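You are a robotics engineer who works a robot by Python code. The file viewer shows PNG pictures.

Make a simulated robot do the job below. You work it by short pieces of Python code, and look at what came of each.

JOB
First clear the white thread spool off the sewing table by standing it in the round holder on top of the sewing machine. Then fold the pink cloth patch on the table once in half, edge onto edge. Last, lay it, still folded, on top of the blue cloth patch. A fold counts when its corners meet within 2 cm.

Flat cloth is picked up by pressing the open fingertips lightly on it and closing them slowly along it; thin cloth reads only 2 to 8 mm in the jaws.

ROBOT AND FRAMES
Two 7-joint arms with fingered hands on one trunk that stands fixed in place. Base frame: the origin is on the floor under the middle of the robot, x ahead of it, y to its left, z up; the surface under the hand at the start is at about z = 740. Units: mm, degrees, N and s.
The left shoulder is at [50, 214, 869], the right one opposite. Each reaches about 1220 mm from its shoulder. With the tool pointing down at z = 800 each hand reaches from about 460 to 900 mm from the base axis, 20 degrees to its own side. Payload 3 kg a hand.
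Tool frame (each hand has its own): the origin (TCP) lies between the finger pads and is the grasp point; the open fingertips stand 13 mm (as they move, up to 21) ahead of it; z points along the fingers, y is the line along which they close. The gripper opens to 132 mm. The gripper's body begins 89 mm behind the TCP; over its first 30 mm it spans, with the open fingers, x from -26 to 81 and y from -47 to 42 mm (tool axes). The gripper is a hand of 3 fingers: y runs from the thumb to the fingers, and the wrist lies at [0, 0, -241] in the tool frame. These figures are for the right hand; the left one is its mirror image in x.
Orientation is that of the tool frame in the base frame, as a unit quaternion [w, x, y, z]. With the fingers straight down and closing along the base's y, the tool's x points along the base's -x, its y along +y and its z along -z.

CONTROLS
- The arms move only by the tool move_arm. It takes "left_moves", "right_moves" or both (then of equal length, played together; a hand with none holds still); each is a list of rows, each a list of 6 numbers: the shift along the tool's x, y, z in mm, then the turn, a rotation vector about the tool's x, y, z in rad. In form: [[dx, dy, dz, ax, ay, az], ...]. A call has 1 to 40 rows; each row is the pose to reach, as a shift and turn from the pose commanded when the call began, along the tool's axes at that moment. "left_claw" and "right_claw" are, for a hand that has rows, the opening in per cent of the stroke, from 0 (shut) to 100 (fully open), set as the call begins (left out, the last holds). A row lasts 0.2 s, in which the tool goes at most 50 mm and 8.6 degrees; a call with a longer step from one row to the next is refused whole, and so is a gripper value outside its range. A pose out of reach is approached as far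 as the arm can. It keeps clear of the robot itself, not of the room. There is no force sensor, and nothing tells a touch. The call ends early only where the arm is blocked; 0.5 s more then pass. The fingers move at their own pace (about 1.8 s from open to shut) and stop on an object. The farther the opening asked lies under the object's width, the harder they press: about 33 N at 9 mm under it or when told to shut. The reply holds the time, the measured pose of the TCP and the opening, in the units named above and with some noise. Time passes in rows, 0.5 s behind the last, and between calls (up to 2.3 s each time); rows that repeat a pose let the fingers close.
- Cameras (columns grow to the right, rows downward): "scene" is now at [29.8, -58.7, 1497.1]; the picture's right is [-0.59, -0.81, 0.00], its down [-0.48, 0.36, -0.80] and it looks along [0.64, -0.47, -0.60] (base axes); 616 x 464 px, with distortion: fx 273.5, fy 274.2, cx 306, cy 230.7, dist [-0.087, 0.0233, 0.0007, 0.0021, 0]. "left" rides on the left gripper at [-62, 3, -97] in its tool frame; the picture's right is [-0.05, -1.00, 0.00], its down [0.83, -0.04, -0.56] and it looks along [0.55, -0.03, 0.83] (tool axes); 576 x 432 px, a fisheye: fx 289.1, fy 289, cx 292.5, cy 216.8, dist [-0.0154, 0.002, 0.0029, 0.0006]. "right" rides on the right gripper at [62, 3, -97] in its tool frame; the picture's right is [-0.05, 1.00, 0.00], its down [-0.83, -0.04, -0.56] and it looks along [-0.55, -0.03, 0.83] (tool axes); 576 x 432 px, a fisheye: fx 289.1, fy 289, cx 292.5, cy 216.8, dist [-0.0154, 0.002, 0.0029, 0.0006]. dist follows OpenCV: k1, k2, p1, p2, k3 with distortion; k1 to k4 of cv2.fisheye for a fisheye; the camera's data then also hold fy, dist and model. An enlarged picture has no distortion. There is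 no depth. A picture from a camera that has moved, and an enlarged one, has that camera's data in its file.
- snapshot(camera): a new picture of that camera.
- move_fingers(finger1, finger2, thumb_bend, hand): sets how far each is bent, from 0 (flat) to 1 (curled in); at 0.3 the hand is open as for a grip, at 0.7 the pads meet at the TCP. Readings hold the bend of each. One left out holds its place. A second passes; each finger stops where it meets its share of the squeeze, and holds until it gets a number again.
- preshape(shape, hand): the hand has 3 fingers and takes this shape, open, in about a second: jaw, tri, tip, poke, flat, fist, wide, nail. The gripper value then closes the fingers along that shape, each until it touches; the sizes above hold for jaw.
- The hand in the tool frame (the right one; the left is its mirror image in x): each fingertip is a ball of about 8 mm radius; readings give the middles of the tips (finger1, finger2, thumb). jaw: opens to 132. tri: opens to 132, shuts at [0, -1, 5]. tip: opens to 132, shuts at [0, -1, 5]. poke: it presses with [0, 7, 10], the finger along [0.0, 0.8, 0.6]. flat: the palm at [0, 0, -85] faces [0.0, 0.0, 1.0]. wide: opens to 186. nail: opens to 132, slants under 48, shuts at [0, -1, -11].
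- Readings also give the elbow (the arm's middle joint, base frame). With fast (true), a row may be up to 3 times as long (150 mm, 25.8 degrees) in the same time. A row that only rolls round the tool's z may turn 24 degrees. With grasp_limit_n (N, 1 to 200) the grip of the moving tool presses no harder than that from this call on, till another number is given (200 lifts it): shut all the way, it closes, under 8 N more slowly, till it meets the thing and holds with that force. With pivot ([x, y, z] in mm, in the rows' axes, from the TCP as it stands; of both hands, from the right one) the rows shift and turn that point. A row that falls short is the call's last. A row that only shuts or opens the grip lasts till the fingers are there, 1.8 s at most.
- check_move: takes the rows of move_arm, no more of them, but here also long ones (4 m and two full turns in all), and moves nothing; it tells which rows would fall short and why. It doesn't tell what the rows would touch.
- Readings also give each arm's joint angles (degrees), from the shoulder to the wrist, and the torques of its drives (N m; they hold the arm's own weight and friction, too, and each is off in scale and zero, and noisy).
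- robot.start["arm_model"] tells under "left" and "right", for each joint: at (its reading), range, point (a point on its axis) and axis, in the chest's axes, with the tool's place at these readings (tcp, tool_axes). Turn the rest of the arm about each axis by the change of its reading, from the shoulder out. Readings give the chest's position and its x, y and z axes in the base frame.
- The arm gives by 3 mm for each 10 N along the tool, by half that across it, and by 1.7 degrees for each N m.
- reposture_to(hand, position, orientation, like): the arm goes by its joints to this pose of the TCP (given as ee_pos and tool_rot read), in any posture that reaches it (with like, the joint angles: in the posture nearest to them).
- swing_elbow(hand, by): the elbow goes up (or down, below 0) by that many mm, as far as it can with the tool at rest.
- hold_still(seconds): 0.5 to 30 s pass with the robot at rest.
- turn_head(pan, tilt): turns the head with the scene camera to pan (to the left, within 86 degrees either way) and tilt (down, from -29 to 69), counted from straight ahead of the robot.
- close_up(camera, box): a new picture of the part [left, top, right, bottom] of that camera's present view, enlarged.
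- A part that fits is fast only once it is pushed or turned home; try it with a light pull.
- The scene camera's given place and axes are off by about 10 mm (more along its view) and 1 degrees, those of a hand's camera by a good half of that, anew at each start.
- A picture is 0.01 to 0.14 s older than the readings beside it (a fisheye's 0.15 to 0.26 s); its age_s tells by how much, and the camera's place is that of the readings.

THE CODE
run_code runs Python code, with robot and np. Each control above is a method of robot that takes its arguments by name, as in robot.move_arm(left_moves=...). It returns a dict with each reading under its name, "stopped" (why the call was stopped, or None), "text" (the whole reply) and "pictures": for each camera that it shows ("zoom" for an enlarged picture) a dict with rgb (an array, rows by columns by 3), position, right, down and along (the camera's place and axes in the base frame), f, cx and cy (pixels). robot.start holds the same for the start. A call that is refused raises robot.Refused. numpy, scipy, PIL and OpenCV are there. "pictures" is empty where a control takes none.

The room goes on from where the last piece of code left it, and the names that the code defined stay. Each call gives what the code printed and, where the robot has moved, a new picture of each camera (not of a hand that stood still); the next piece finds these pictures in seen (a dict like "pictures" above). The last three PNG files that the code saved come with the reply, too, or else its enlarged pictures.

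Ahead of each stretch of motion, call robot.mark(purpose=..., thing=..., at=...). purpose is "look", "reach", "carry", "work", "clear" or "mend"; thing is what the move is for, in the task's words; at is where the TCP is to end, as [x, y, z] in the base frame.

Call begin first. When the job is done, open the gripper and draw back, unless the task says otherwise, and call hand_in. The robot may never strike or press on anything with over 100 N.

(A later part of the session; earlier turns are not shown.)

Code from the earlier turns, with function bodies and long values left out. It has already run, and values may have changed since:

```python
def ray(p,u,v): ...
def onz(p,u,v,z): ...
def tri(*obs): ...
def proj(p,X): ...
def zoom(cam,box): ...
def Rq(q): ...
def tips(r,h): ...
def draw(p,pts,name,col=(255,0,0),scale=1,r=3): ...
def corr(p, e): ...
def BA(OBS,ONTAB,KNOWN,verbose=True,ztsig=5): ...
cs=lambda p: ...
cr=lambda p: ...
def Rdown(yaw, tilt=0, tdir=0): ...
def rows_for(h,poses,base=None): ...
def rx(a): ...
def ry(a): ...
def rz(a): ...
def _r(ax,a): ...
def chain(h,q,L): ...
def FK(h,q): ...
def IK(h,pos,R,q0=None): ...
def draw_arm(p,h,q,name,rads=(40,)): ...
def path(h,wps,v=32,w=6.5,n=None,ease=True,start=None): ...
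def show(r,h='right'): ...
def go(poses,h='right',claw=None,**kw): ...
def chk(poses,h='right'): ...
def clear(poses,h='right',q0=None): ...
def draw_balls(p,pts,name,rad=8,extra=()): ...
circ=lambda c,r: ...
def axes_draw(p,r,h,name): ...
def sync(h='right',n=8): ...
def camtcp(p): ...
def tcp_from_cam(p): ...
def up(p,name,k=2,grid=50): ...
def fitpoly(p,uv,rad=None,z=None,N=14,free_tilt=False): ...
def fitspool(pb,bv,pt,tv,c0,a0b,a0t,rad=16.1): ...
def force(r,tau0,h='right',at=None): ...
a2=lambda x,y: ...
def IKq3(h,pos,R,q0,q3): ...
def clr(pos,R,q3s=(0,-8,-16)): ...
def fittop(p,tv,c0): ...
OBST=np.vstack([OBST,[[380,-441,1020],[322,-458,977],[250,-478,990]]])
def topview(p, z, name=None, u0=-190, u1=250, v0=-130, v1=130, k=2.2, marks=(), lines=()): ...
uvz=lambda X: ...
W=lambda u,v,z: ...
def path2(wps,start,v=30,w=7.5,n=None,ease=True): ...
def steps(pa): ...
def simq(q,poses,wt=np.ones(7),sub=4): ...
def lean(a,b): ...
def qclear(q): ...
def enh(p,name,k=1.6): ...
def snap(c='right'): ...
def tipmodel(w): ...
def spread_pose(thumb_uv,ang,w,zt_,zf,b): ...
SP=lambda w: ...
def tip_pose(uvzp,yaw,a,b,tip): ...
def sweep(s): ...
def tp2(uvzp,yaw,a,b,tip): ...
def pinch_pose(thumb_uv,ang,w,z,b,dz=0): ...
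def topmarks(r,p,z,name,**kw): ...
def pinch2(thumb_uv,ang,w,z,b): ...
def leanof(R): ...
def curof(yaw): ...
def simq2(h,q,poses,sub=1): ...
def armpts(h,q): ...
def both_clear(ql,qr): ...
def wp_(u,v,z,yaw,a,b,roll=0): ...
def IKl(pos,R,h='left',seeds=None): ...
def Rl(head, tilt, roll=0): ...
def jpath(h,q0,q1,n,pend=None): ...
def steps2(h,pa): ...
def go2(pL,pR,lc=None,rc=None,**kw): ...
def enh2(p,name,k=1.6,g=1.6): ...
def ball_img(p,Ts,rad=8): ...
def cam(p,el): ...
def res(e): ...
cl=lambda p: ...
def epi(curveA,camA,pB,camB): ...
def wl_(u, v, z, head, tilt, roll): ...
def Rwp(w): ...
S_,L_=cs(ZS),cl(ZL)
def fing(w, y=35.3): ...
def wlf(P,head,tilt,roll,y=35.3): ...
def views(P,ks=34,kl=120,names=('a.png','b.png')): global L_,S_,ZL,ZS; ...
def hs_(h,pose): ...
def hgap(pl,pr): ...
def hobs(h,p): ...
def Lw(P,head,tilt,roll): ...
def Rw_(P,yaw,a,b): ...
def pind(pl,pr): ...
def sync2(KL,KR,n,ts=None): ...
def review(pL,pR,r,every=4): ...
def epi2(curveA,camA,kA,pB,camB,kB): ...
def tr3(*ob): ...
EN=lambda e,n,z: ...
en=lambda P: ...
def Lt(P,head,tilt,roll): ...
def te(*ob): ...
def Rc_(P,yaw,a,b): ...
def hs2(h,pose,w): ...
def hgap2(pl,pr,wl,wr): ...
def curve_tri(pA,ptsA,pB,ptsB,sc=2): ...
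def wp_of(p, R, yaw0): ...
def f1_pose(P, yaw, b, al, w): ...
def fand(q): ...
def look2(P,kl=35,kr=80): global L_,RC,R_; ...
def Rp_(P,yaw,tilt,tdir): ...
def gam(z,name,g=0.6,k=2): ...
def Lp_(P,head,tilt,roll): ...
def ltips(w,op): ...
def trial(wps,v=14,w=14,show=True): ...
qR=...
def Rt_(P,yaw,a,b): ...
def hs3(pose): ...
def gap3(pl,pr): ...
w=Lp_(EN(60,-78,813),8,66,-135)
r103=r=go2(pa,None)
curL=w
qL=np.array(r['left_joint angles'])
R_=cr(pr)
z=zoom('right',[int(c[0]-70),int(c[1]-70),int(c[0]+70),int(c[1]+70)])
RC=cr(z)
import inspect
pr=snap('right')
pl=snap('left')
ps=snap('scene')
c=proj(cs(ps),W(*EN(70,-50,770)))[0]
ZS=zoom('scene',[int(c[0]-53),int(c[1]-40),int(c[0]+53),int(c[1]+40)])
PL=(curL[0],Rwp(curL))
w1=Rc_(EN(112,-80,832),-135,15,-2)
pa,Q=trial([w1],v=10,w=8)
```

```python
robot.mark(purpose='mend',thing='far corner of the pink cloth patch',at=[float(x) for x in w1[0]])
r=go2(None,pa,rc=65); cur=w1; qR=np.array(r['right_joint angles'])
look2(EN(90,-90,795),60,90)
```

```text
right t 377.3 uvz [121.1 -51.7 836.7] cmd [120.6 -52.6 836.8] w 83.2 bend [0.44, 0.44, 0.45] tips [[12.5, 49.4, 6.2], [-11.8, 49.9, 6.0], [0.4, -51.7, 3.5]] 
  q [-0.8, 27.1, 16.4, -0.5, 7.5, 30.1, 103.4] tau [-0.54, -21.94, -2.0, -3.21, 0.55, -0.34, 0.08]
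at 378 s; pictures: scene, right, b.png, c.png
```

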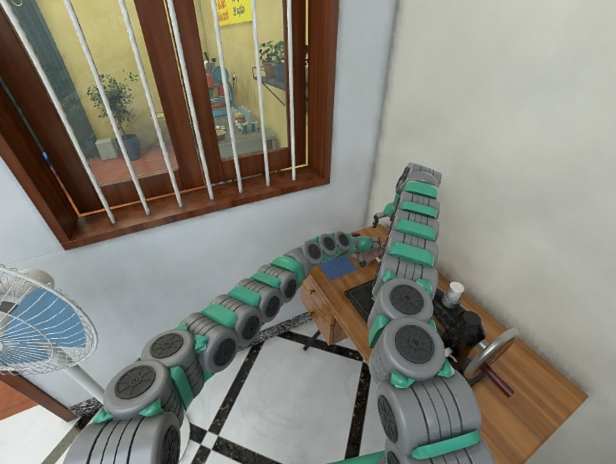

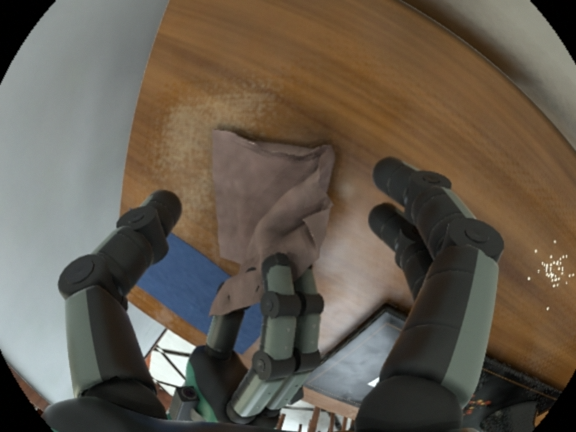

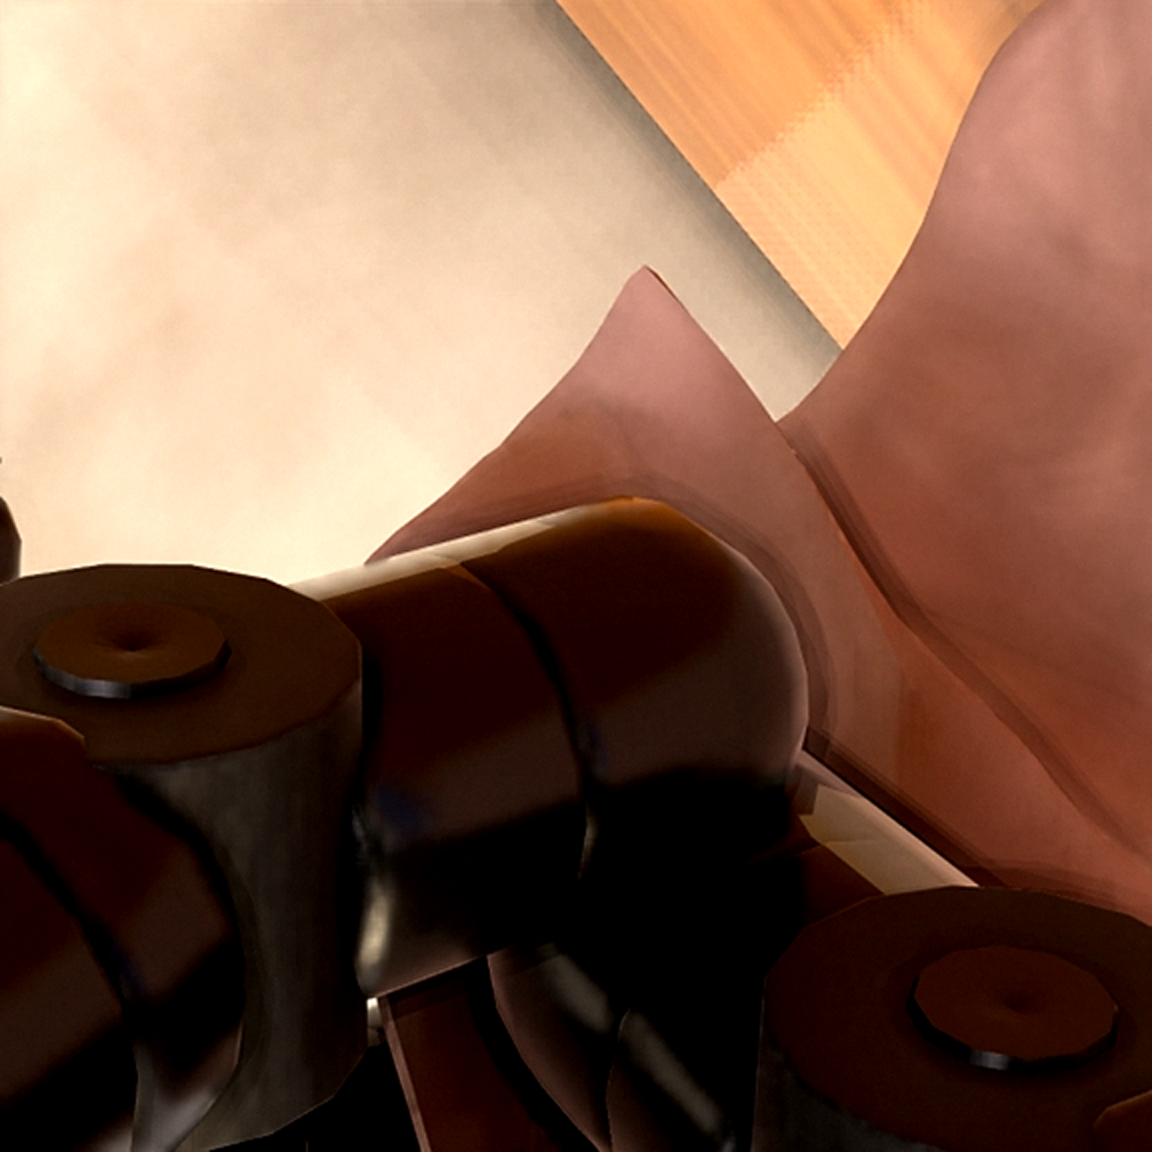

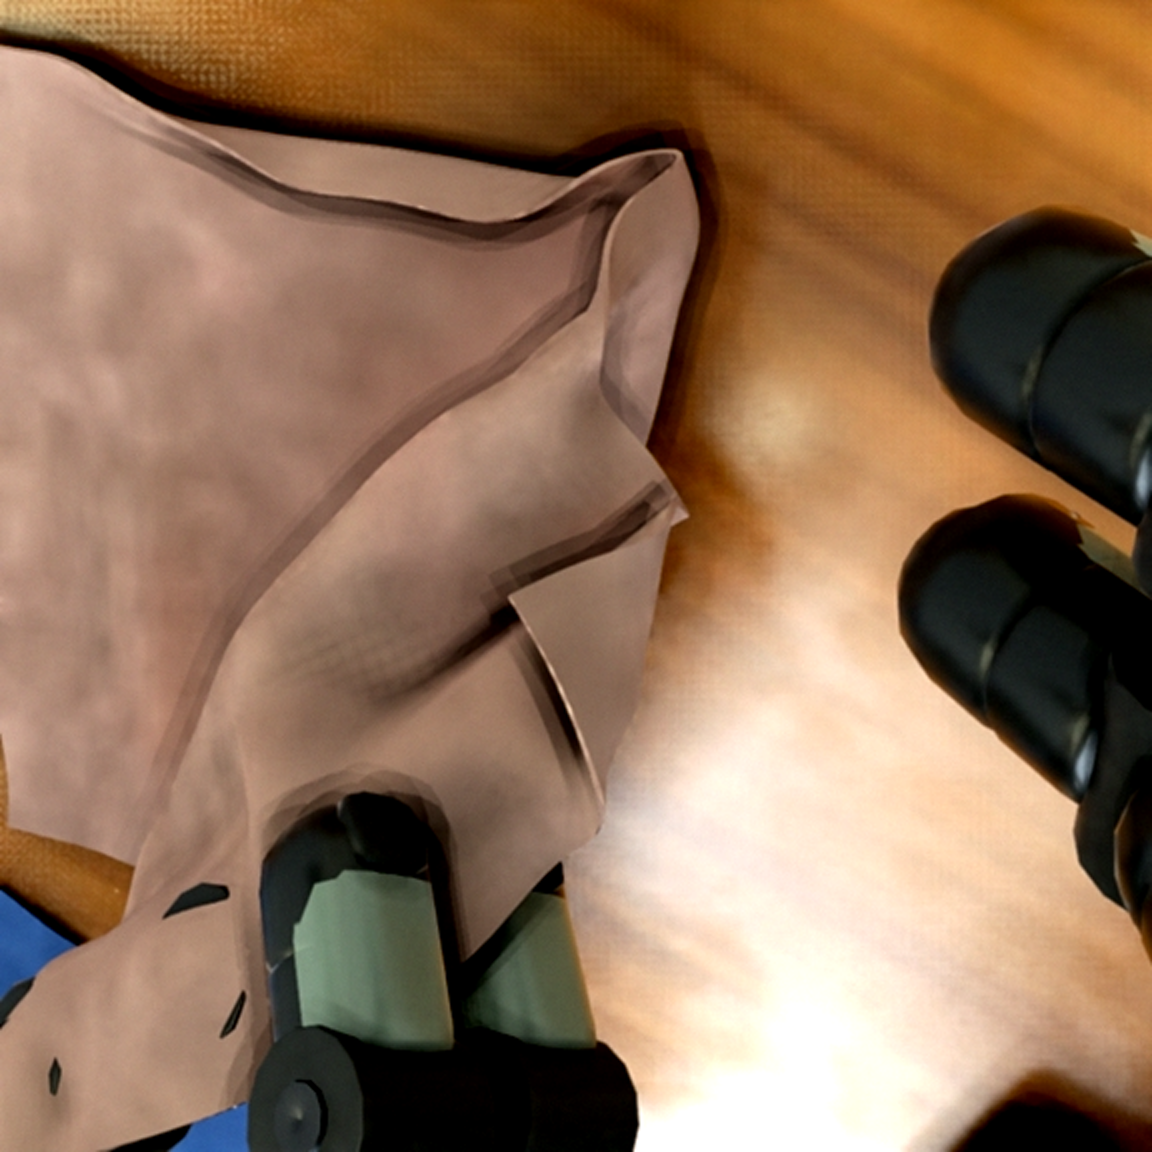

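```python
print('rear tip',te((L_,645/2,267/2),(RC,688/2,515/2)))
for nm,(u,v) in dict(corner=(510,597),rear=(688,515),foldB=(603,828),foldA=(668,505),mid=(565,700),edge=(465,958),side1=(603,385),side2=(610,235),crease=(682,152)).items():
    print(nm,[en(uvz(onz(RC,u/2,v/2,z))).tolist() for z in (750,770,780,790,800,810)])
print(en(uvz(RC['position'])))
RC1=RC
```

```text
rear tip (array([  90.6, -100.4,  778.7]), [0.3, 0.3])
corner [[61.1, -76.8, 750.0], [72.6, -80.6, 770.0], [78.3, -82.5, 780.0], [84.1, -84.4, 790.0], [89.8, -86.3, 800.0], [95.6, -88.2, 810.0]]
rear [[76.5, -97.9, 750.0], [86.3, -99.4, 770.0], [91.2, -100.1, 780.0], [96.1, -100.9, 790.0], [101.1, -101.6, 800.0], [106.0, -102.4, 810.0]]
foldB [[27.9, -92.0, 750.0], [43.0, -94.1, 770.0], [50.6, -95.2, 780.0], [58.1, -96.2, 790.0], [65.7, -97.3, 800.0], [73.2, -98.4, 810.0]]
foldA [[77.4, -95.3, 750.0], [87.1, -97.1, 770.0], [92.0, -98.0, 780.0], [96.9, -98.9, 790.0], [101.7, -99.8, 800.0], [106.6, -100.7, 810.0]]
mid [[47.2, -85.1, 750.0], [60.2, -88.0, 770.0], [66.7, -89.4, 780.0], [73.2, -90.9, 790.0], [79.7, -92.3, 800.0], [86.2, -93.8, 810.0]]
edge [[0.1, -74.2, 750.0], [18.2, -78.2, 770.0], [27.3, -80.3, 780.0], [36.3, -82.3, 790.0], [45.3, -84.3, 800.0], [54.4, -86.4, 810.0]]
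side1 [[91.6, -86.0, 750.0], [99.8, -88.8, 770.0], [103.9, -90.2, 780.0], [108.0, -91.6, 790.0], [112.1, -93.0, 800.0], [116.2, -94.4, 810.0]]
side2 [[109.7, -85.2, 750.0], [115.9, -88.0, 770.0], [119.0, -89.5, 780.0], [122.1, -90.9, 790.0], [125.3, -92.4, 800.0], [128.4, -93.8, 810.0]]
crease [[119.8, -92.2, 750.0], [125.0, -94.3, 770.0], [127.5, -95.3, 780.0], [130.1, -96.4, 790.0], [132.7, -97.5, 800.0], [135.3, -98.5, 810.0]]
[ 167.4 -111.8  934.9]
at 378 s; pictures: none, as the robot has not moved
```

```python
P0=cr(pr)
# ridge silhouettes
for nm,(u,v) in dict(r1=(500,365),r2=(400,440),r3=(300,530),r4=(240,620),val=(440,670)).items():
    print(nm,[en(uvz(onz(RC,u/2,v/2,z))).tolist() for z in (760,770,780,790,800)])
for nm,(u,v) in dict(r1=(670,372),r2=(630,402),r3=(590,440),r4=(570,470),val=(650,478)).items():
    print('old',nm,[en(uvz(onz(P0,u/2,v/2,z))).tolist() for z in (760,770,780,790,800)])
def rtips(w,op): return [en(uvz(w[0]+Rwp(w)@t)).tolist() for t in tipmodel(op)]
for a,b in ((15,-2),(20,-2),(25,-2),(15,-10),(20,-10),(25,-10),(15,6),(20,6)):
    w=Rc_(EN(92,-84,781),-135,a,b); pa=path2([w],cur,v=14,w=8); 
    try:
        Q=simq2('right',qR,pa,2); pe,Re,_=FK('right',Q[-1])
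        print(a,b,rtips(w,52),hgap2(PL,pa[-1],0,52),'err',np.linalg.norm(pe-w[0]).round(1),both_clear(qL,Q[-1]).split('|')[1])
    except Exception as e: print(a,b,e)
```

```text
r1 [[96.3, -75.6, 760.0], [100.4, -77.7, 770.0], [104.5, -79.7, 780.0], [108.5, -81.8, 790.0], [112.6, -83.9, 800.0]]
r2 [[85.3, -64.3, 760.0], [90.0, -67.0, 770.0], [94.7, -69.7, 780.0], [99.4, -72.4, 790.0], [104.1, -75.1, 800.0]]
r3 [[71.2, -52.0, 760.0], [76.7, -55.4, 770.0], [82.2, -58.8, 780.0], [87.7, -62.2, 790.0], [93.2, -65.7, 800.0]]
r4 [[56.9, -44.0, 760.0], [63.2, -47.8, 770.0], [69.5, -51.7, 780.0], [75.8, -55.6, 790.0], [82.2, -59.5, 800.0]]
val [[54.8, -70.5, 760.0], [61.2, -72.9, 770.0], [67.6, -75.2, 780.0], [74.1, -77.6, 790.0], [80.5, -80.0, 800.0]]
old r1 [[90.2, -74.6, 760.0], [94.3, -75.4, 770.0], [98.3, -76.2, 780.0], [102.4, -77.0, 790.0], [106.5, -77.9, 800.0]]
old r2 [[77.1, -62.4, 760.0], [82.0, -63.9, 770.0], [86.8, -65.4, 780.0], [91.7, -66.9, 790.0], [96.5, -68.4, 800.0]]
old r3 [[59.9, -49.3, 760.0], [65.7, -51.6, 770.0], [71.5, -53.8, 780.0], [77.4, -56.1, 790.0], [83.2, -58.4, 800.0]]
old r4 [[45.7, -42.4, 760.0], [52.4, -45.1, 770.0], [59.0, -47.7, 780.0], [65.6, -50.4, 790.0], [72.3, -53.0, 800.0]]
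old val [[48.5, -72.2, 760.0], [55.0, -73.2, 770.0], [61.5, -74.1, 780.0], [67.9, -75.1, 790.0], [74.4, -76.0, 800.0]]
15 -2 [[106.9, -116.0, 773.4], [83.0, -117.6, 771.6], [88.9, -50.4, 790.5]] (8, (4, 16)) err 0.0  R [-4, 25, 19, 4, 4, 25, 101] mach 142 spool 171 umax 113 vmax -112 zmin 961 
20 -2 [[107.1, -115.3, 771.4], [83.3, -116.7, 768.6], [88.6, -51.3, 793.0]] (7, (4, 12)) err 0.0  R [-4, 24, 20, 7, 5, 22, 98] mach 153 spool 174 umax 113 vmax -127 zmin 956 
25 -2 [[107.5, -114.5, 769.6], [83.8, -115.6, 765.8], [88.1, -52.3, 795.4]] (5, (4, 12)) err 0.0  R [-4, 22, 22, 9, 7, 19, 93] mach 158 spool 173 umax 112 vmax -142 zmin 950 
15 -10 [[106.3, -115.1, 769.7], [82.4, -117.2, 770.8], [89.6, -51.1, 792.9]] (21, (4, 16)) err 0.0  R [3, 28, 16, 0, 15, 31, 101] mach 119 spool 132 umax 146 vmax -111 zmin 958 
20 -10 [[106.5, -114.3, 767.8], [82.6, -116.2, 767.8], [89.4, -52.1, 795.3]] (21, (8, 8)) err 0.0  R [1, 26, 18, 3, 16, 27, 96] mach 142 spool 142 umax 146 vmax -127 zmin 953 
25 -10 [[106.8, -113.3, 766.0], [82.8, -115.0, 765.0], [89.1, -53.3, 797.7]] (19, (8, 8)) err 0.0  R [0, 25, 20, 6, 17, 24, 91] mach 155 spool 146 umax 146 vmax -142 zmin 947 
15 6 [[107.0, -116.6, 777.1], [83.5, -118.0, 772.5], [88.5, -49.9, 788.1]] (-4, (4, 12)) err 0.0  R [-9, 23, 21, 7, -7, 21, 105] mach 150 spool 198 umax 85 vmax -112 zmin 960 
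20 6 [[107.3, -116.1, 775.2], [84.0, -117.2, 769.5], [88.0, -50.6, 790.6]] (-8, (4, 12)) err 0.0  R [-9, 22, 22, 10, -7, 18, 103] mach 151 spool 195 umax 85 vmax -127 zmin 955
at 378 s; pictures: none, as the robot has not moved
```

```python
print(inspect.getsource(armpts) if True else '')
print(OBST.shape,[uvz(o).round() for o in OBST[-3:]])
for a,b in ((20,-12),(20,-15),(22,-15),(25,-15),(25,-20),(30,-20)):
    w=Rc_(EN(92,-84,783),-135,a,b); pa=path2([w],cur,v=14,w=8); 
    Q=simq2('right',qR,pa,2); pe,Re,_=FK('right',Q[-1])
    A,ra=hs2('right',pa[-1],52); U=np.array([uvz(x) for x in A])
    print(a,b,rtips(w,52),hgap2(PL,pa[-1],0,52),'err',np.linalg.norm(pe-w[0]).round(1),'hand umax',(U[:,0]+ra).max().round(),both_clear(qL,Q[-1]).split('|')[1])
```

```text
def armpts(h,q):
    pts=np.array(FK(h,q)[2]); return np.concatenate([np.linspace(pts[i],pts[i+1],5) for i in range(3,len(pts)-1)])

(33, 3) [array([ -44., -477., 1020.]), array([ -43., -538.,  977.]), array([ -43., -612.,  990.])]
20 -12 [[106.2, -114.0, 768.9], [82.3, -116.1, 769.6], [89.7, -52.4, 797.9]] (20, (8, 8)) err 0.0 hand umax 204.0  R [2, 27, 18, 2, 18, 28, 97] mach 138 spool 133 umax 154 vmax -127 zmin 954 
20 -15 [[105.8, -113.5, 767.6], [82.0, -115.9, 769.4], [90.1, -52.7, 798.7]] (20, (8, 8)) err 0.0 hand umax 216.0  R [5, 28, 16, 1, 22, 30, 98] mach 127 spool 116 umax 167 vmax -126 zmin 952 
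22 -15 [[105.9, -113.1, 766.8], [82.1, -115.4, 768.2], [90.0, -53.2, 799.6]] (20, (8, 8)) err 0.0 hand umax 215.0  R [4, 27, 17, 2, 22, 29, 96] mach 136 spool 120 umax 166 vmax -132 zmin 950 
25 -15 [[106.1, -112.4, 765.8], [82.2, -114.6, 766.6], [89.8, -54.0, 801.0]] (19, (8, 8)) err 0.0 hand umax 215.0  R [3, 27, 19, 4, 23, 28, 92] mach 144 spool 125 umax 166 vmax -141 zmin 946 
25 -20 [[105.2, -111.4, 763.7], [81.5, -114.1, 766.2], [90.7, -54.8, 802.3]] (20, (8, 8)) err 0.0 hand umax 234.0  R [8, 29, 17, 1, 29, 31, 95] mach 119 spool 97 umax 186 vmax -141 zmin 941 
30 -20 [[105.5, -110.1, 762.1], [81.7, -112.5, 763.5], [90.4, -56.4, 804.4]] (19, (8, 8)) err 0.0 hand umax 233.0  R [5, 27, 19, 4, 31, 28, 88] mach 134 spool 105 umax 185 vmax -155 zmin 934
at 378 s; pictures: none, as the robot has not moved
```

```python
w1=Rc_(EN(95,-84,815),-135,19,-8); w2=Rc_(EN(92,-85,786),-135,22,-12)
pa,Q=trial([w1,w2],v=12,w=6)
print([hgap2(PL,p,0,62)[0] for p in pa], rtips(w2,62))
robot.mark(purpose='mend',thing='far corner of the pink cloth patch',at=[float(x) for x in w2[0]])
r=go2(None,pa,rc=47); cur=w2; qR=np.array(r['right_joint angles'])
look2(EN(88,-88,788),70,75)
```

```text
7 [10.1  2.9] [22, 17, 15, 13, 14, 15, 16] mach 146 spool 136 q4 [0, 1, 2, 2, 3, 3, 3] qend [ 1. 26. 19.  3. 18. 27. 95.]
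[36, 31, 26, 23, 22, 22, 21] [[106.7, -119.1, 769.0], [82.8, -121.1, 769.4], [89.2, -49.3, 803.9]]
right t 379.6 uvz [106.6 -65.1 790.5] cmd [105.6 -66.3 790.5] w 61.8 bend [0.51, 0.51, 0.51] tips [[12.4, 38.3, 4.8], [-12.0, 38.7, 5.6], [0.2, -39.9, 4.8]] 
  q [1.3, 26.3, 18.5, 3.3, 18.1, 27.4, 95.0] tau [-0.44, -22.96, -1.85, -5.06, 0.98, -0.2, -0.04]
at 380 s; pictures: scene, right, b.png, c.png
```

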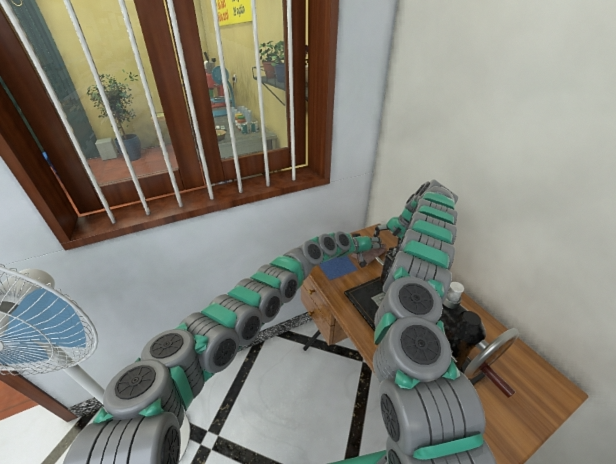

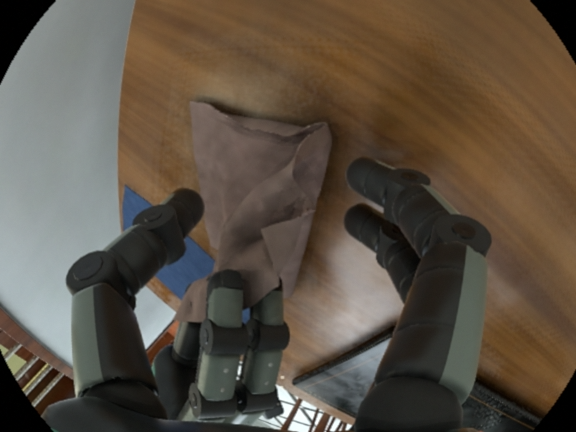

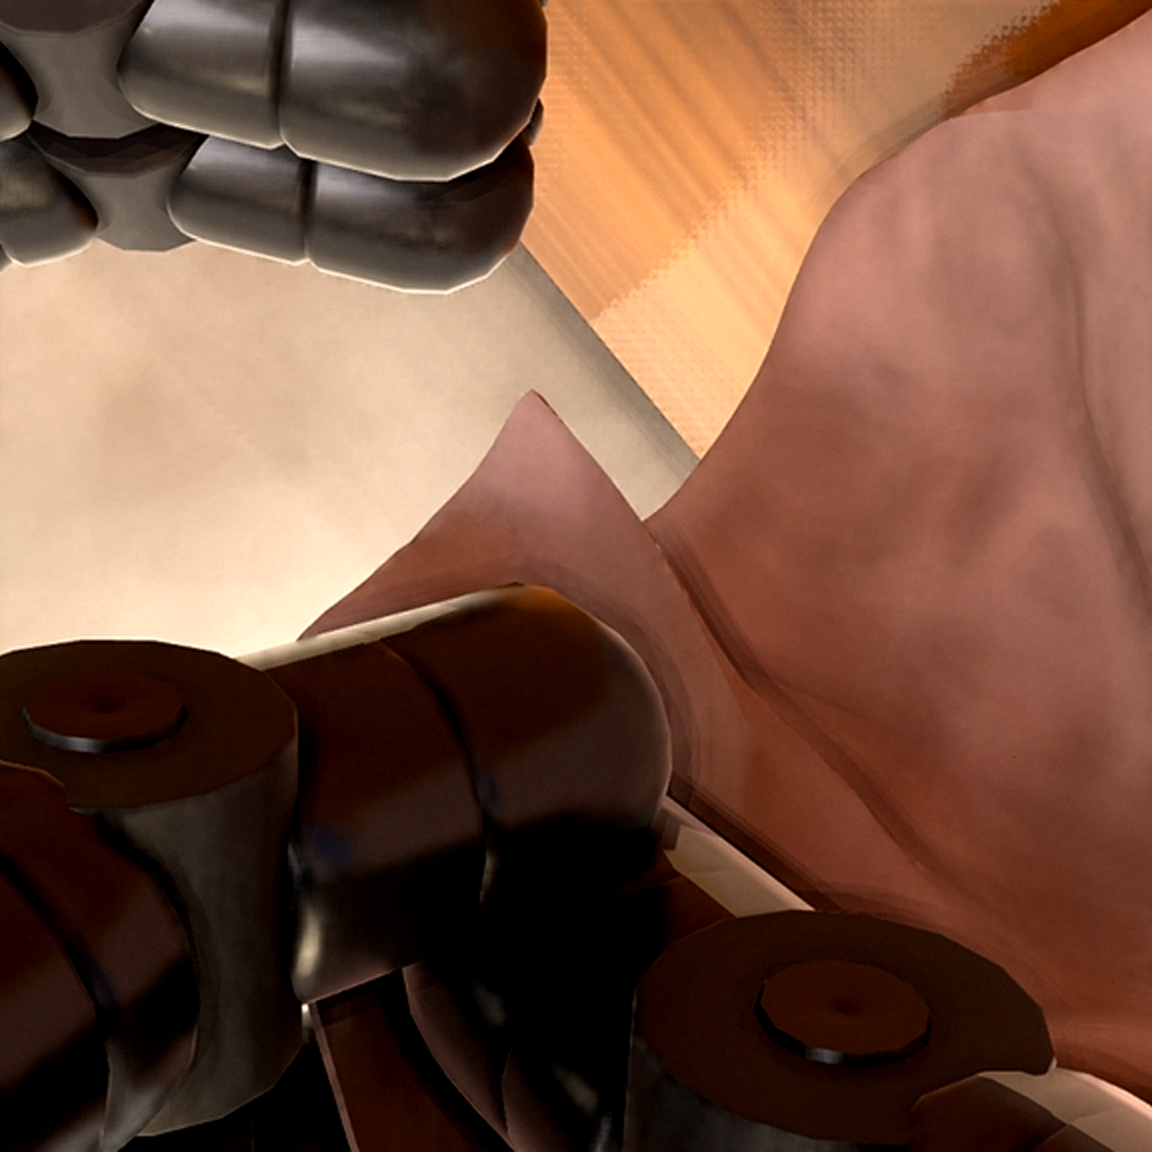

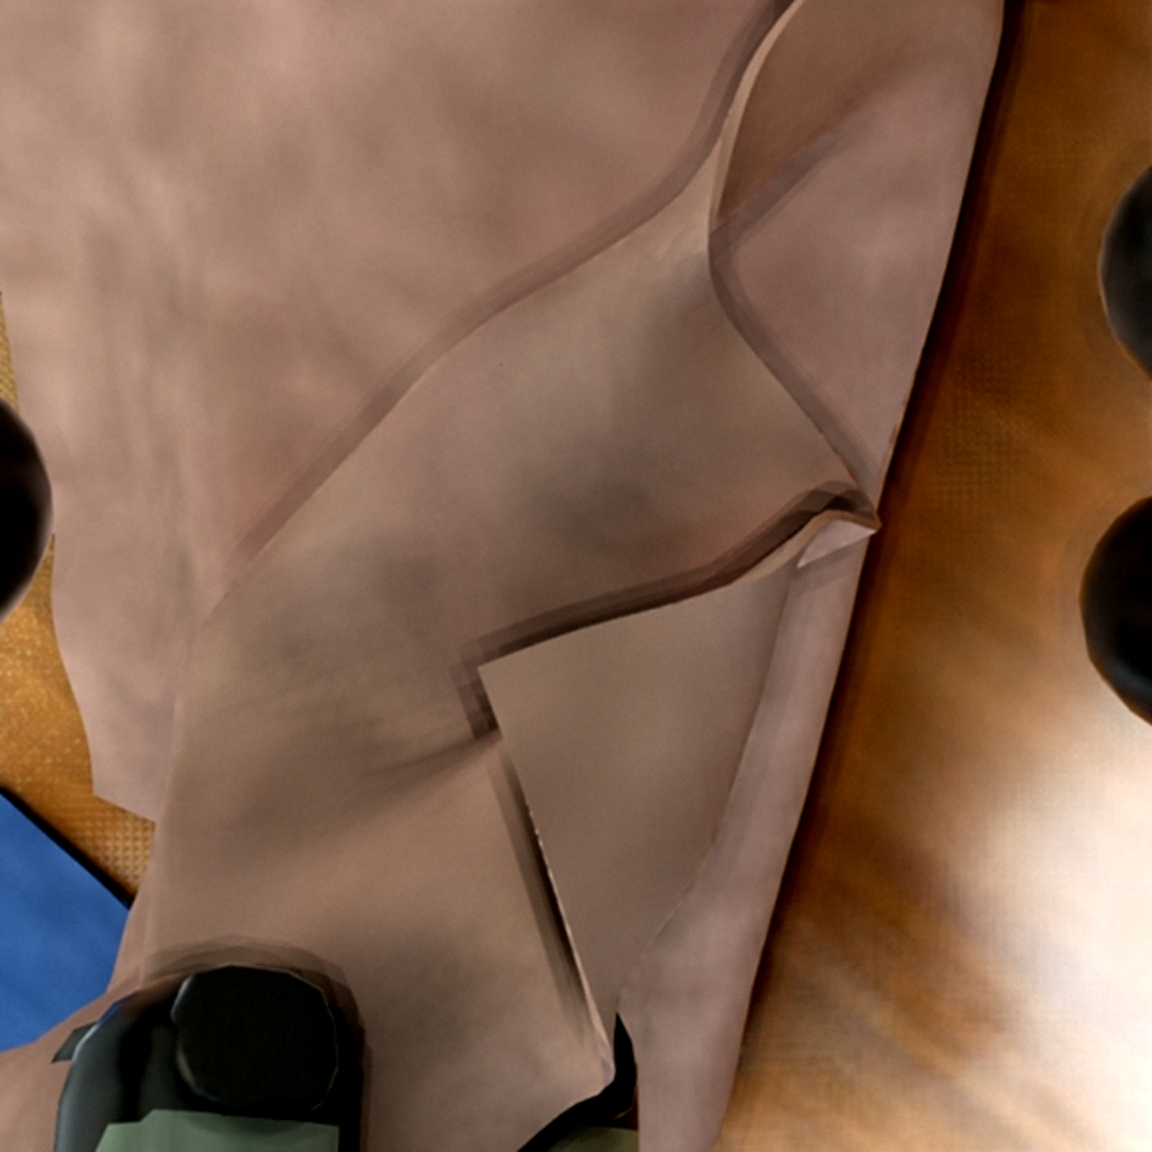

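```python
RC2=RC
for nm,a_,b_ in (('corner',(510,597),(478,666)),('foldB',(600,832),(612,1078)),('rear',(688,515),(878,527)),('side1',(603,385),(716,290)),('kink',(670,503),(835,512))):
    print(nm,te((RC1,a_[0]/2,a_[1]/2),(RC2,b_[0]/2,b_[1]/2)))
print('rear L',te((L_,533/2,390/2),(RC2,878/2,527/2)))
c=proj(cs(seen['scene']),W(*EN(85,-85,785)))[0]; ZS=zoom('scene',[int(c[0]-24),int(c[1]-18),int(c[0]+24),int(c[1]+18)]); enh2(ZS,'a.png',2); S_=cs(ZS)
print(proj(S_,W(*EN(85,-85,790)))*2)
```

```text
corner (array([ 88.3, -86.1, 797.9]), [0.4, 0.4])
foldB (array([ 68.5, -97.8, 804.9]), [0.4, 0.4])
rear (array([  88.2, -100.1,  774.9]), [0.6, 0.6])
side1 (array([102.1, -89.9, 776.7]), [0.4, 0.4])
kink (array([ 90.6, -98.4, 778. ]), [0.7, 0.7])
rear L (array([  90.2, -101.3,  778.7]), [0.4, 0.4])
[[640.  449.9]]
at 380 s; pictures: a.png
```

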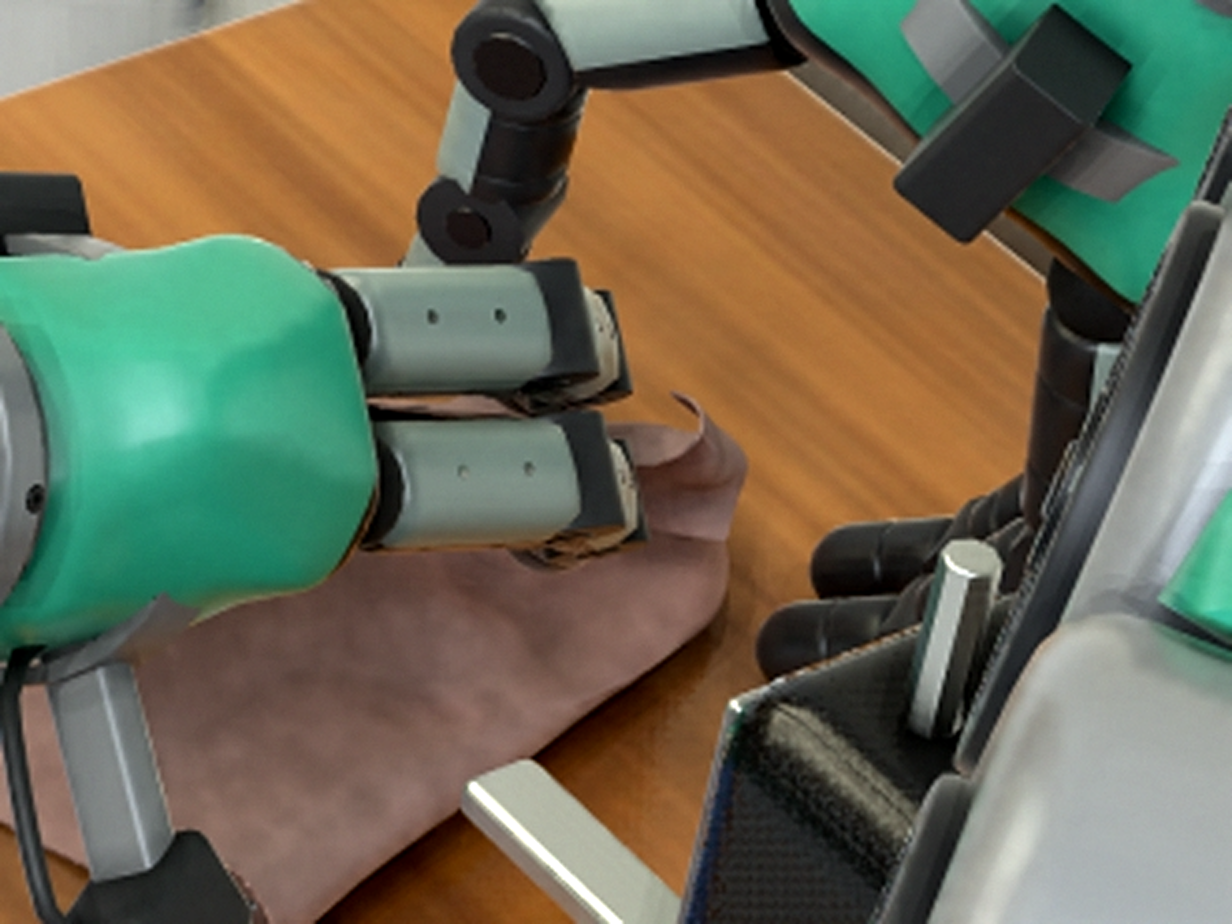

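```python
print('corner',te((S_,674/2,393/2),(RC2,478/2,666/2)),te((S_,674/2,393/2),(RC2,478/2,666/2),(RC1,510/2,597/2)))
print('rear',te((S_,724/2,541/2),(RC2,878/2,527/2)))
print('scale px/mm', 2*S_['f']/np.linalg.norm(S_['position']-W(*EN(85,-85,790))), 'view dir en', en(uvz(S_['position'])))
for nm,P in dict(corner=(88.3,-86.1,797.9),foldB=(68.5,-97.8,804.9),rear=(90,-101,778),side1=(102,-90,777),r2=(95,-70,780),val=(76,-78,792)).items(): print(nm,(proj(S_,W(*EN(*P)))*2).round())
for t,nm in zip(tipmodel(61.8),('f1','f2','th')): print(nm,(proj(S_,w2[0]+Rwp(w2)@t)*2).round(),(proj(RC2,w2[0]+Rwp(w2)@t)*2).round())
c=proj(cs(seen['scene']),W(*EN(85,-88,790)))[0]; ZS=zoom('scene',[int(c[0]-10),int(c[1]-7),int(c[0]+10),int(c[1]+8)]); enh2(ZS,'a.png',2); S2=cs(ZS)
```

```text
corner (array([ 89.5, -87.1, 799.8]), [0.3, 0.3]) (array([ 89.6, -86.8, 799.7]), [0.1, 0.6, 0.6])
rear (array([  88.6, -100.7,  776.6]), [0.3, 0.3])
scale px/mm 5.979509351367257 view dir en [-767.6 -387.2 1503.9]
corner [[664. 405.]]
foldB [[682. 463.]]
rear [[733. 532.]]
side1 [[703. 472.]]
r2 [[574. 429.]]
val [[576. 451.]]
f1 [[872. 568.]] [[1265.  268.]]
f2 [[818. 647.]] [[1226.  637.]]
th [[466. 282.]] [[-131.  523.]]
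at 380 s; pictures: a.png
```

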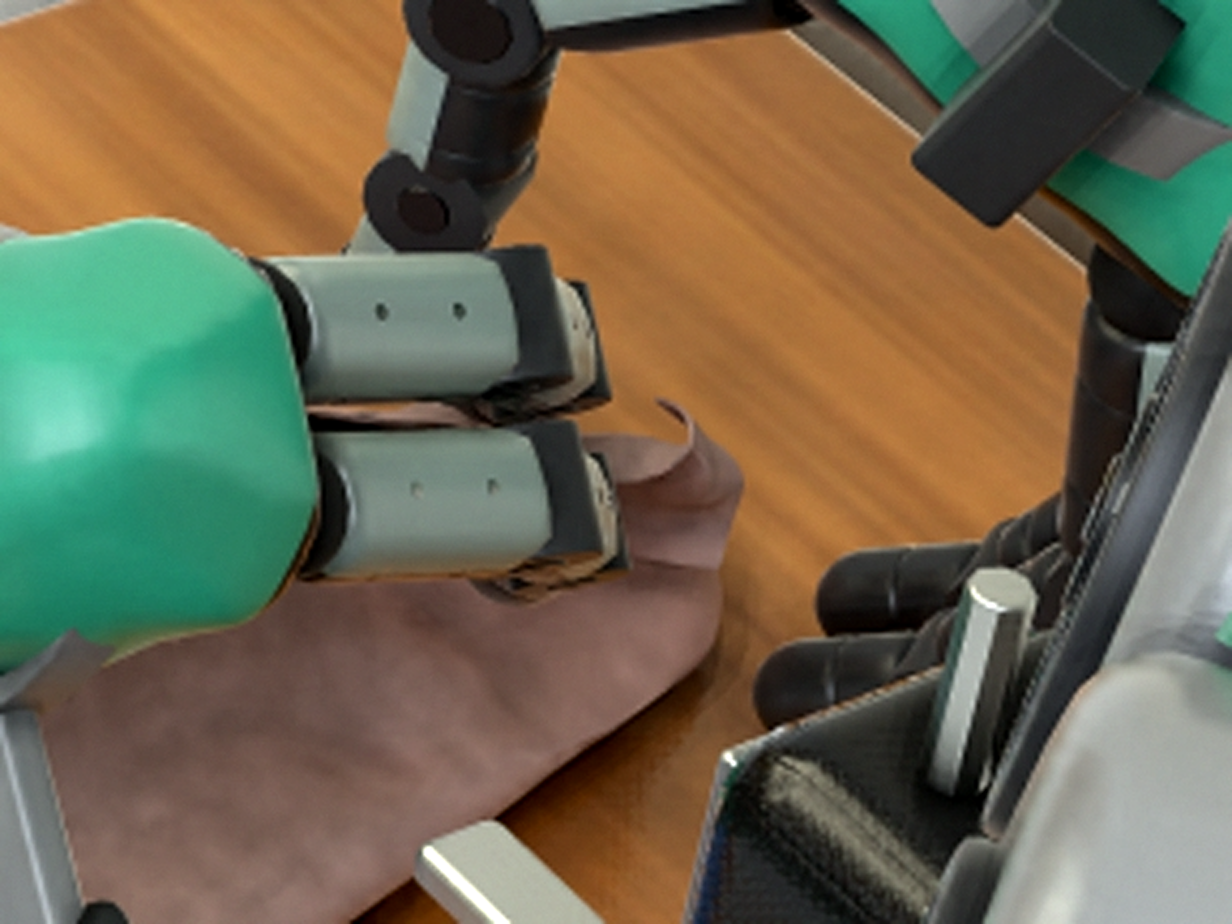

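```python
def Rth_(P,yaw,a,b,op):
    w=wp_(0,0,0,yaw,a,b); return (W(*P)-Rwp(w)@tipmodel(op)[2],)+w[1:]
w3=Rth_(EN(90,-64,803),-135,22,-12,48); w4=Rth_(EN(90,-72,795),-135,22,-12,46)
pa,Q=trial([w3,w4],v=8,w=6)
print([hgap2(PL,p,0,46) for p in pa], rtips(w4,46))
w5=Rth_(EN(89,-100,795),-135,22,-12,26); pb=path2([w5],w4,v=8,w=6); Q2=simq2('right',Q[-1],pb,2); print(both_clear(qL,Q2[-1]),[hgap2(PL,p,0,26)[0] for p in pb])
```

```text
5 [5.6 0. ] [15, 12, 9, 9, 9] mach 148 spool 134 q4 [3, 3, 3, 3, 4] qend [ 1. 26. 19.  4. 18. 27. 93.]
[(17, (8, 8)), (16, (8, 8)), (15, (8, 8)), (14, (0, 9)), (13, (0, 9))] [[106.4, -127.3, 766.9], [82.4, -129.3, 767.2], [90.0, -72.0, 795.0]]
L [-1, 34, -21, -1, 41, 10, -101] mach 113 spool 401 umax -98 vmax -99 zmin 883 | R [1, 25, 20, 5, 16, 27, 91] mach 164 spool 137 umax 168 vmax -165 zmin 953 | LR 272 [8, 6, 4, 3, 3]
at 380 s; pictures: none, as the robot has not moved
```

```python
robot.mark(purpose='mend',thing='far corner of the pink cloth patch',at=[float(x) for x in w4[0]])
r=go2(None,pa,rc=35); cur=w4; qR=np.array(r['right_joint angles'])
def lookRS(P,kr=75,ks=14):
    global RC,R_,S_,ZS
    pr=snap('right'); R_=cr(pr); c=np.clip(proj(R_,W(*P))[0],kr,[576-kr,432-kr]); z=zoom('right',[int(c[0]-kr),int(c[1]-kr),int(c[0]+kr),int(c[1]+kr)]); enh2(z,'c.png',2,2.0); RC=cr(z)
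    c=proj(cs(seen['scene']),W(*P))[0]; ZS=zoom('scene',[int(c[0]-ks*4/3),int(c[1]-ks),int(c[0]+ks*4/3),int(c[1]+ks)]); enh2(ZS,'a.png',2); S_=cs(ZS)
lookRS(EN(88,-88,792))
```

```text
right t 381.5 uvz [112.  -78.2 784. ] cmd [112.4 -80.1 785. ] w 45.6 bend [0.56, 0.56, 0.56] tips [[11.7, 31.0, 6.1], [-12.0, 30.8, 4.5], [0.6, -31.3, 4.1]] 
  q [1.4, 25.9, 19.3, 4.0, 17.3, 26.9, 93.1] tau [-0.56, -21.81, -2.19, -2.69, 0.9, -0.13, 0.05]
at 382 s; pictures: scene, right, c.png, a.png
```

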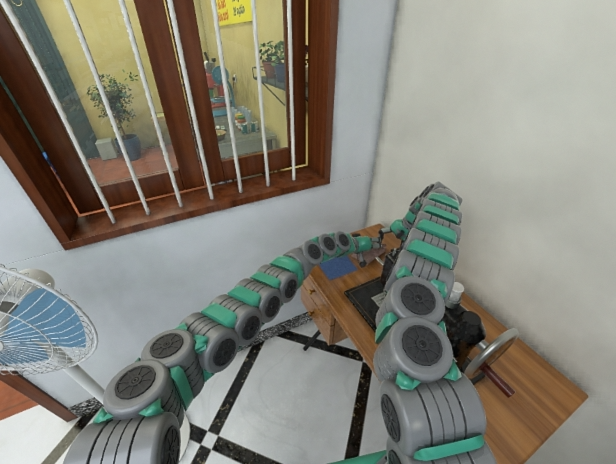

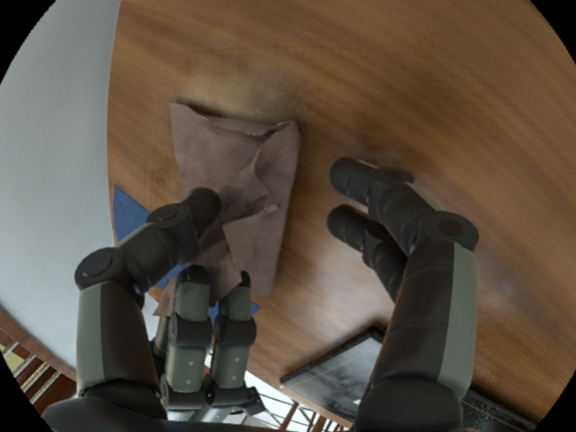

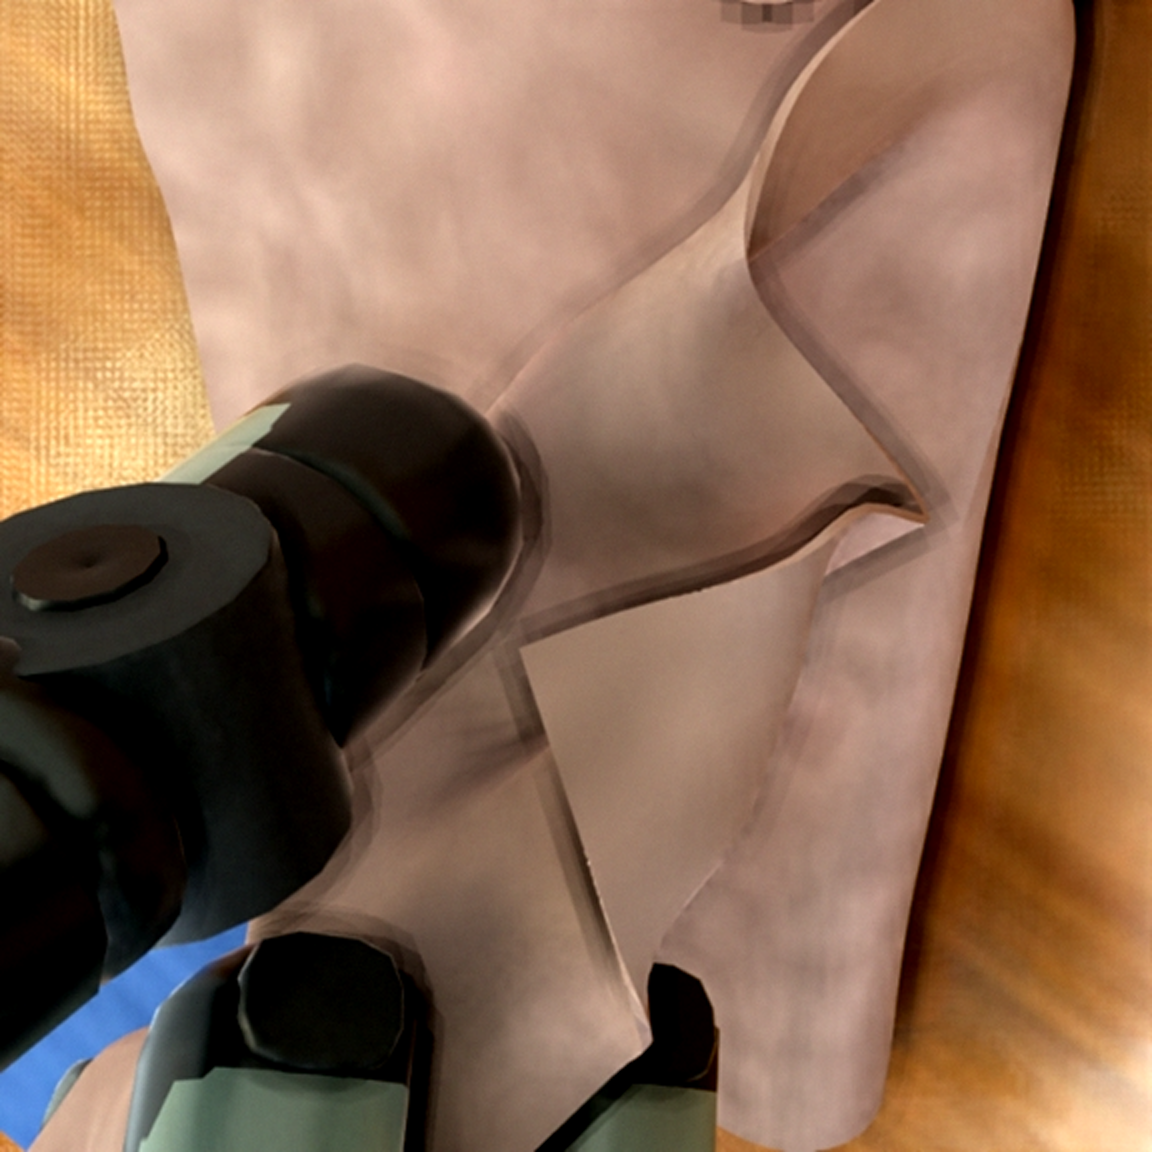

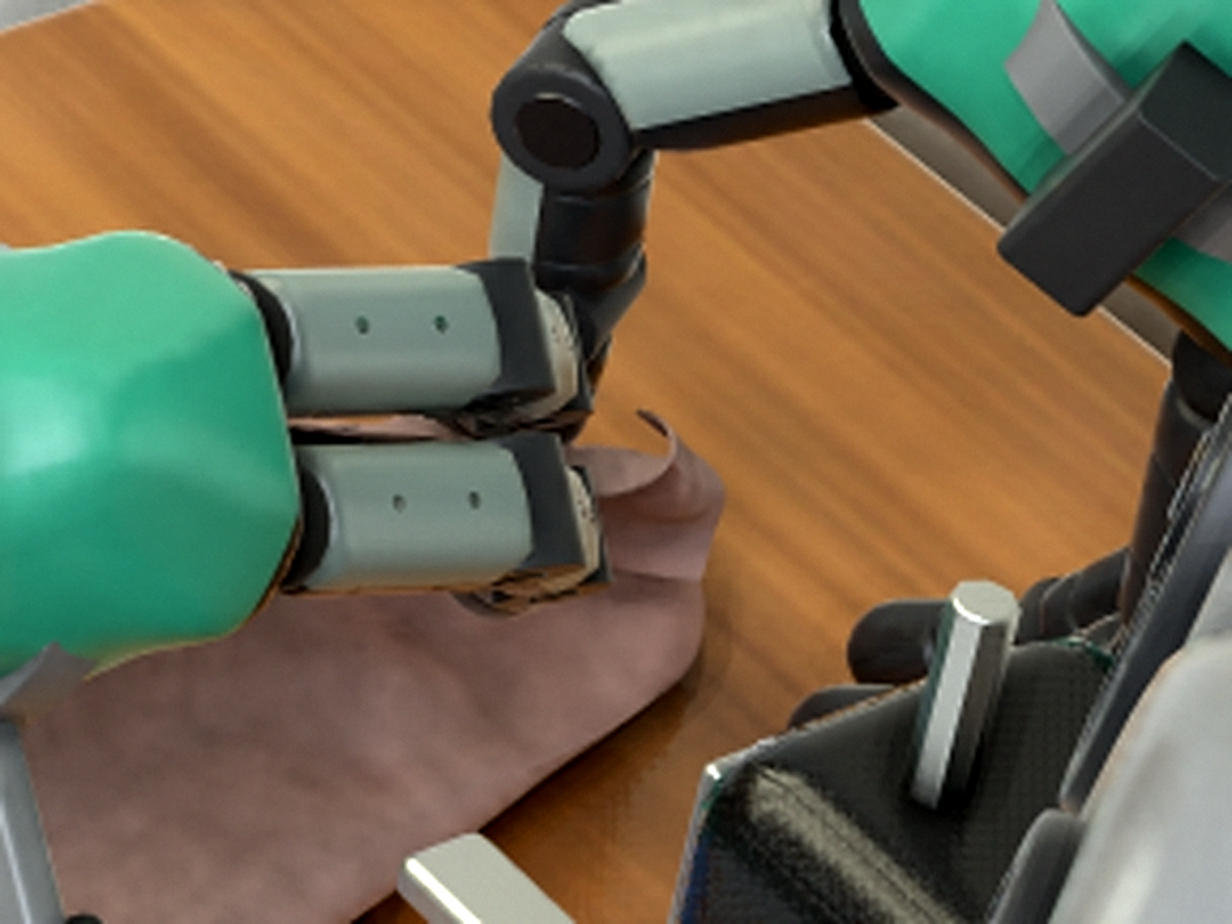

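```python
print('corner',te((S_,638/2,411/2),(RC,521/2,648/2)))
print('rear',te((S_,701/2,581/2),(RC,925/2,521/2)))
print({k:en(uvz(v)).tolist() for k,v in zip(('f1','f2','th'),tips(r,'right'))})
for t,nm in zip(tipmodel(46),('f1','f2','th')): print(nm,(proj(S_,cur[0]+Rwp(cur)@t)*2).round(),(proj(RC,cur[0]+Rwp(cur)@t)*2).round())
```

```text
corner (array([ 88.3, -86.9, 800.7]), [0.2, 0.2])
rear (array([  87.8, -100.9,  777.8]), [0.0, 0.0])
{'f1': [106.7, -125.3, 765.6], 'f2': [83.1, -127.6, 766.8], 'th': [91.1, -70.6, 793.4]}
f1 [[921. 650.]] [[1426.  274.]]
f2 [[859. 743.]] [[1401.  625.]]
th [[541. 395.]] [[369. 507.]]
at 382 s; pictures: none, as the robot has not moved
```

```python
w5=Rth_(EN(88.5,-97,794),-135,22,-12,46); pa,Q=trial([w5],v=6,w=6)
robot.mark(purpose='mend',thing='far corner of the pink cloth patch',at=[float(x) for x in w5[0]])
r=go2(None,pa); cur=w5; qR=np.array(r['right_joint angles'])
lookRS(EN(86,-100,792))
```

```text
7 [4.7 0. ] [8, 7, 6, 6, 6, 7, 7] mach 152 spool 134 q4 [4, 4, 4, 4, 4, 5, 5] qend [ 2. 25. 21.  5. 16. 26. 90.]
right t 383.5 uvz [ 121.8 -103.3  784.5] cmd [ 121.7 -103.4  784. ] w 45.3 bend [0.56, 0.56, 0.56] tips [[11.7, 31.0, 6.1], [-12.0, 30.8, 4.5], [-0.1, -31.8, 3.9]] 
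  q [1.6, 25.0, 20.5, 5.2, 15.3, 26.4, 90.5] tau [-1.01, -20.11, -2.6, -3.85, 0.78, -0.19, 0.0]
at 384 s; pictures: scene, right, c.png, a.png
```

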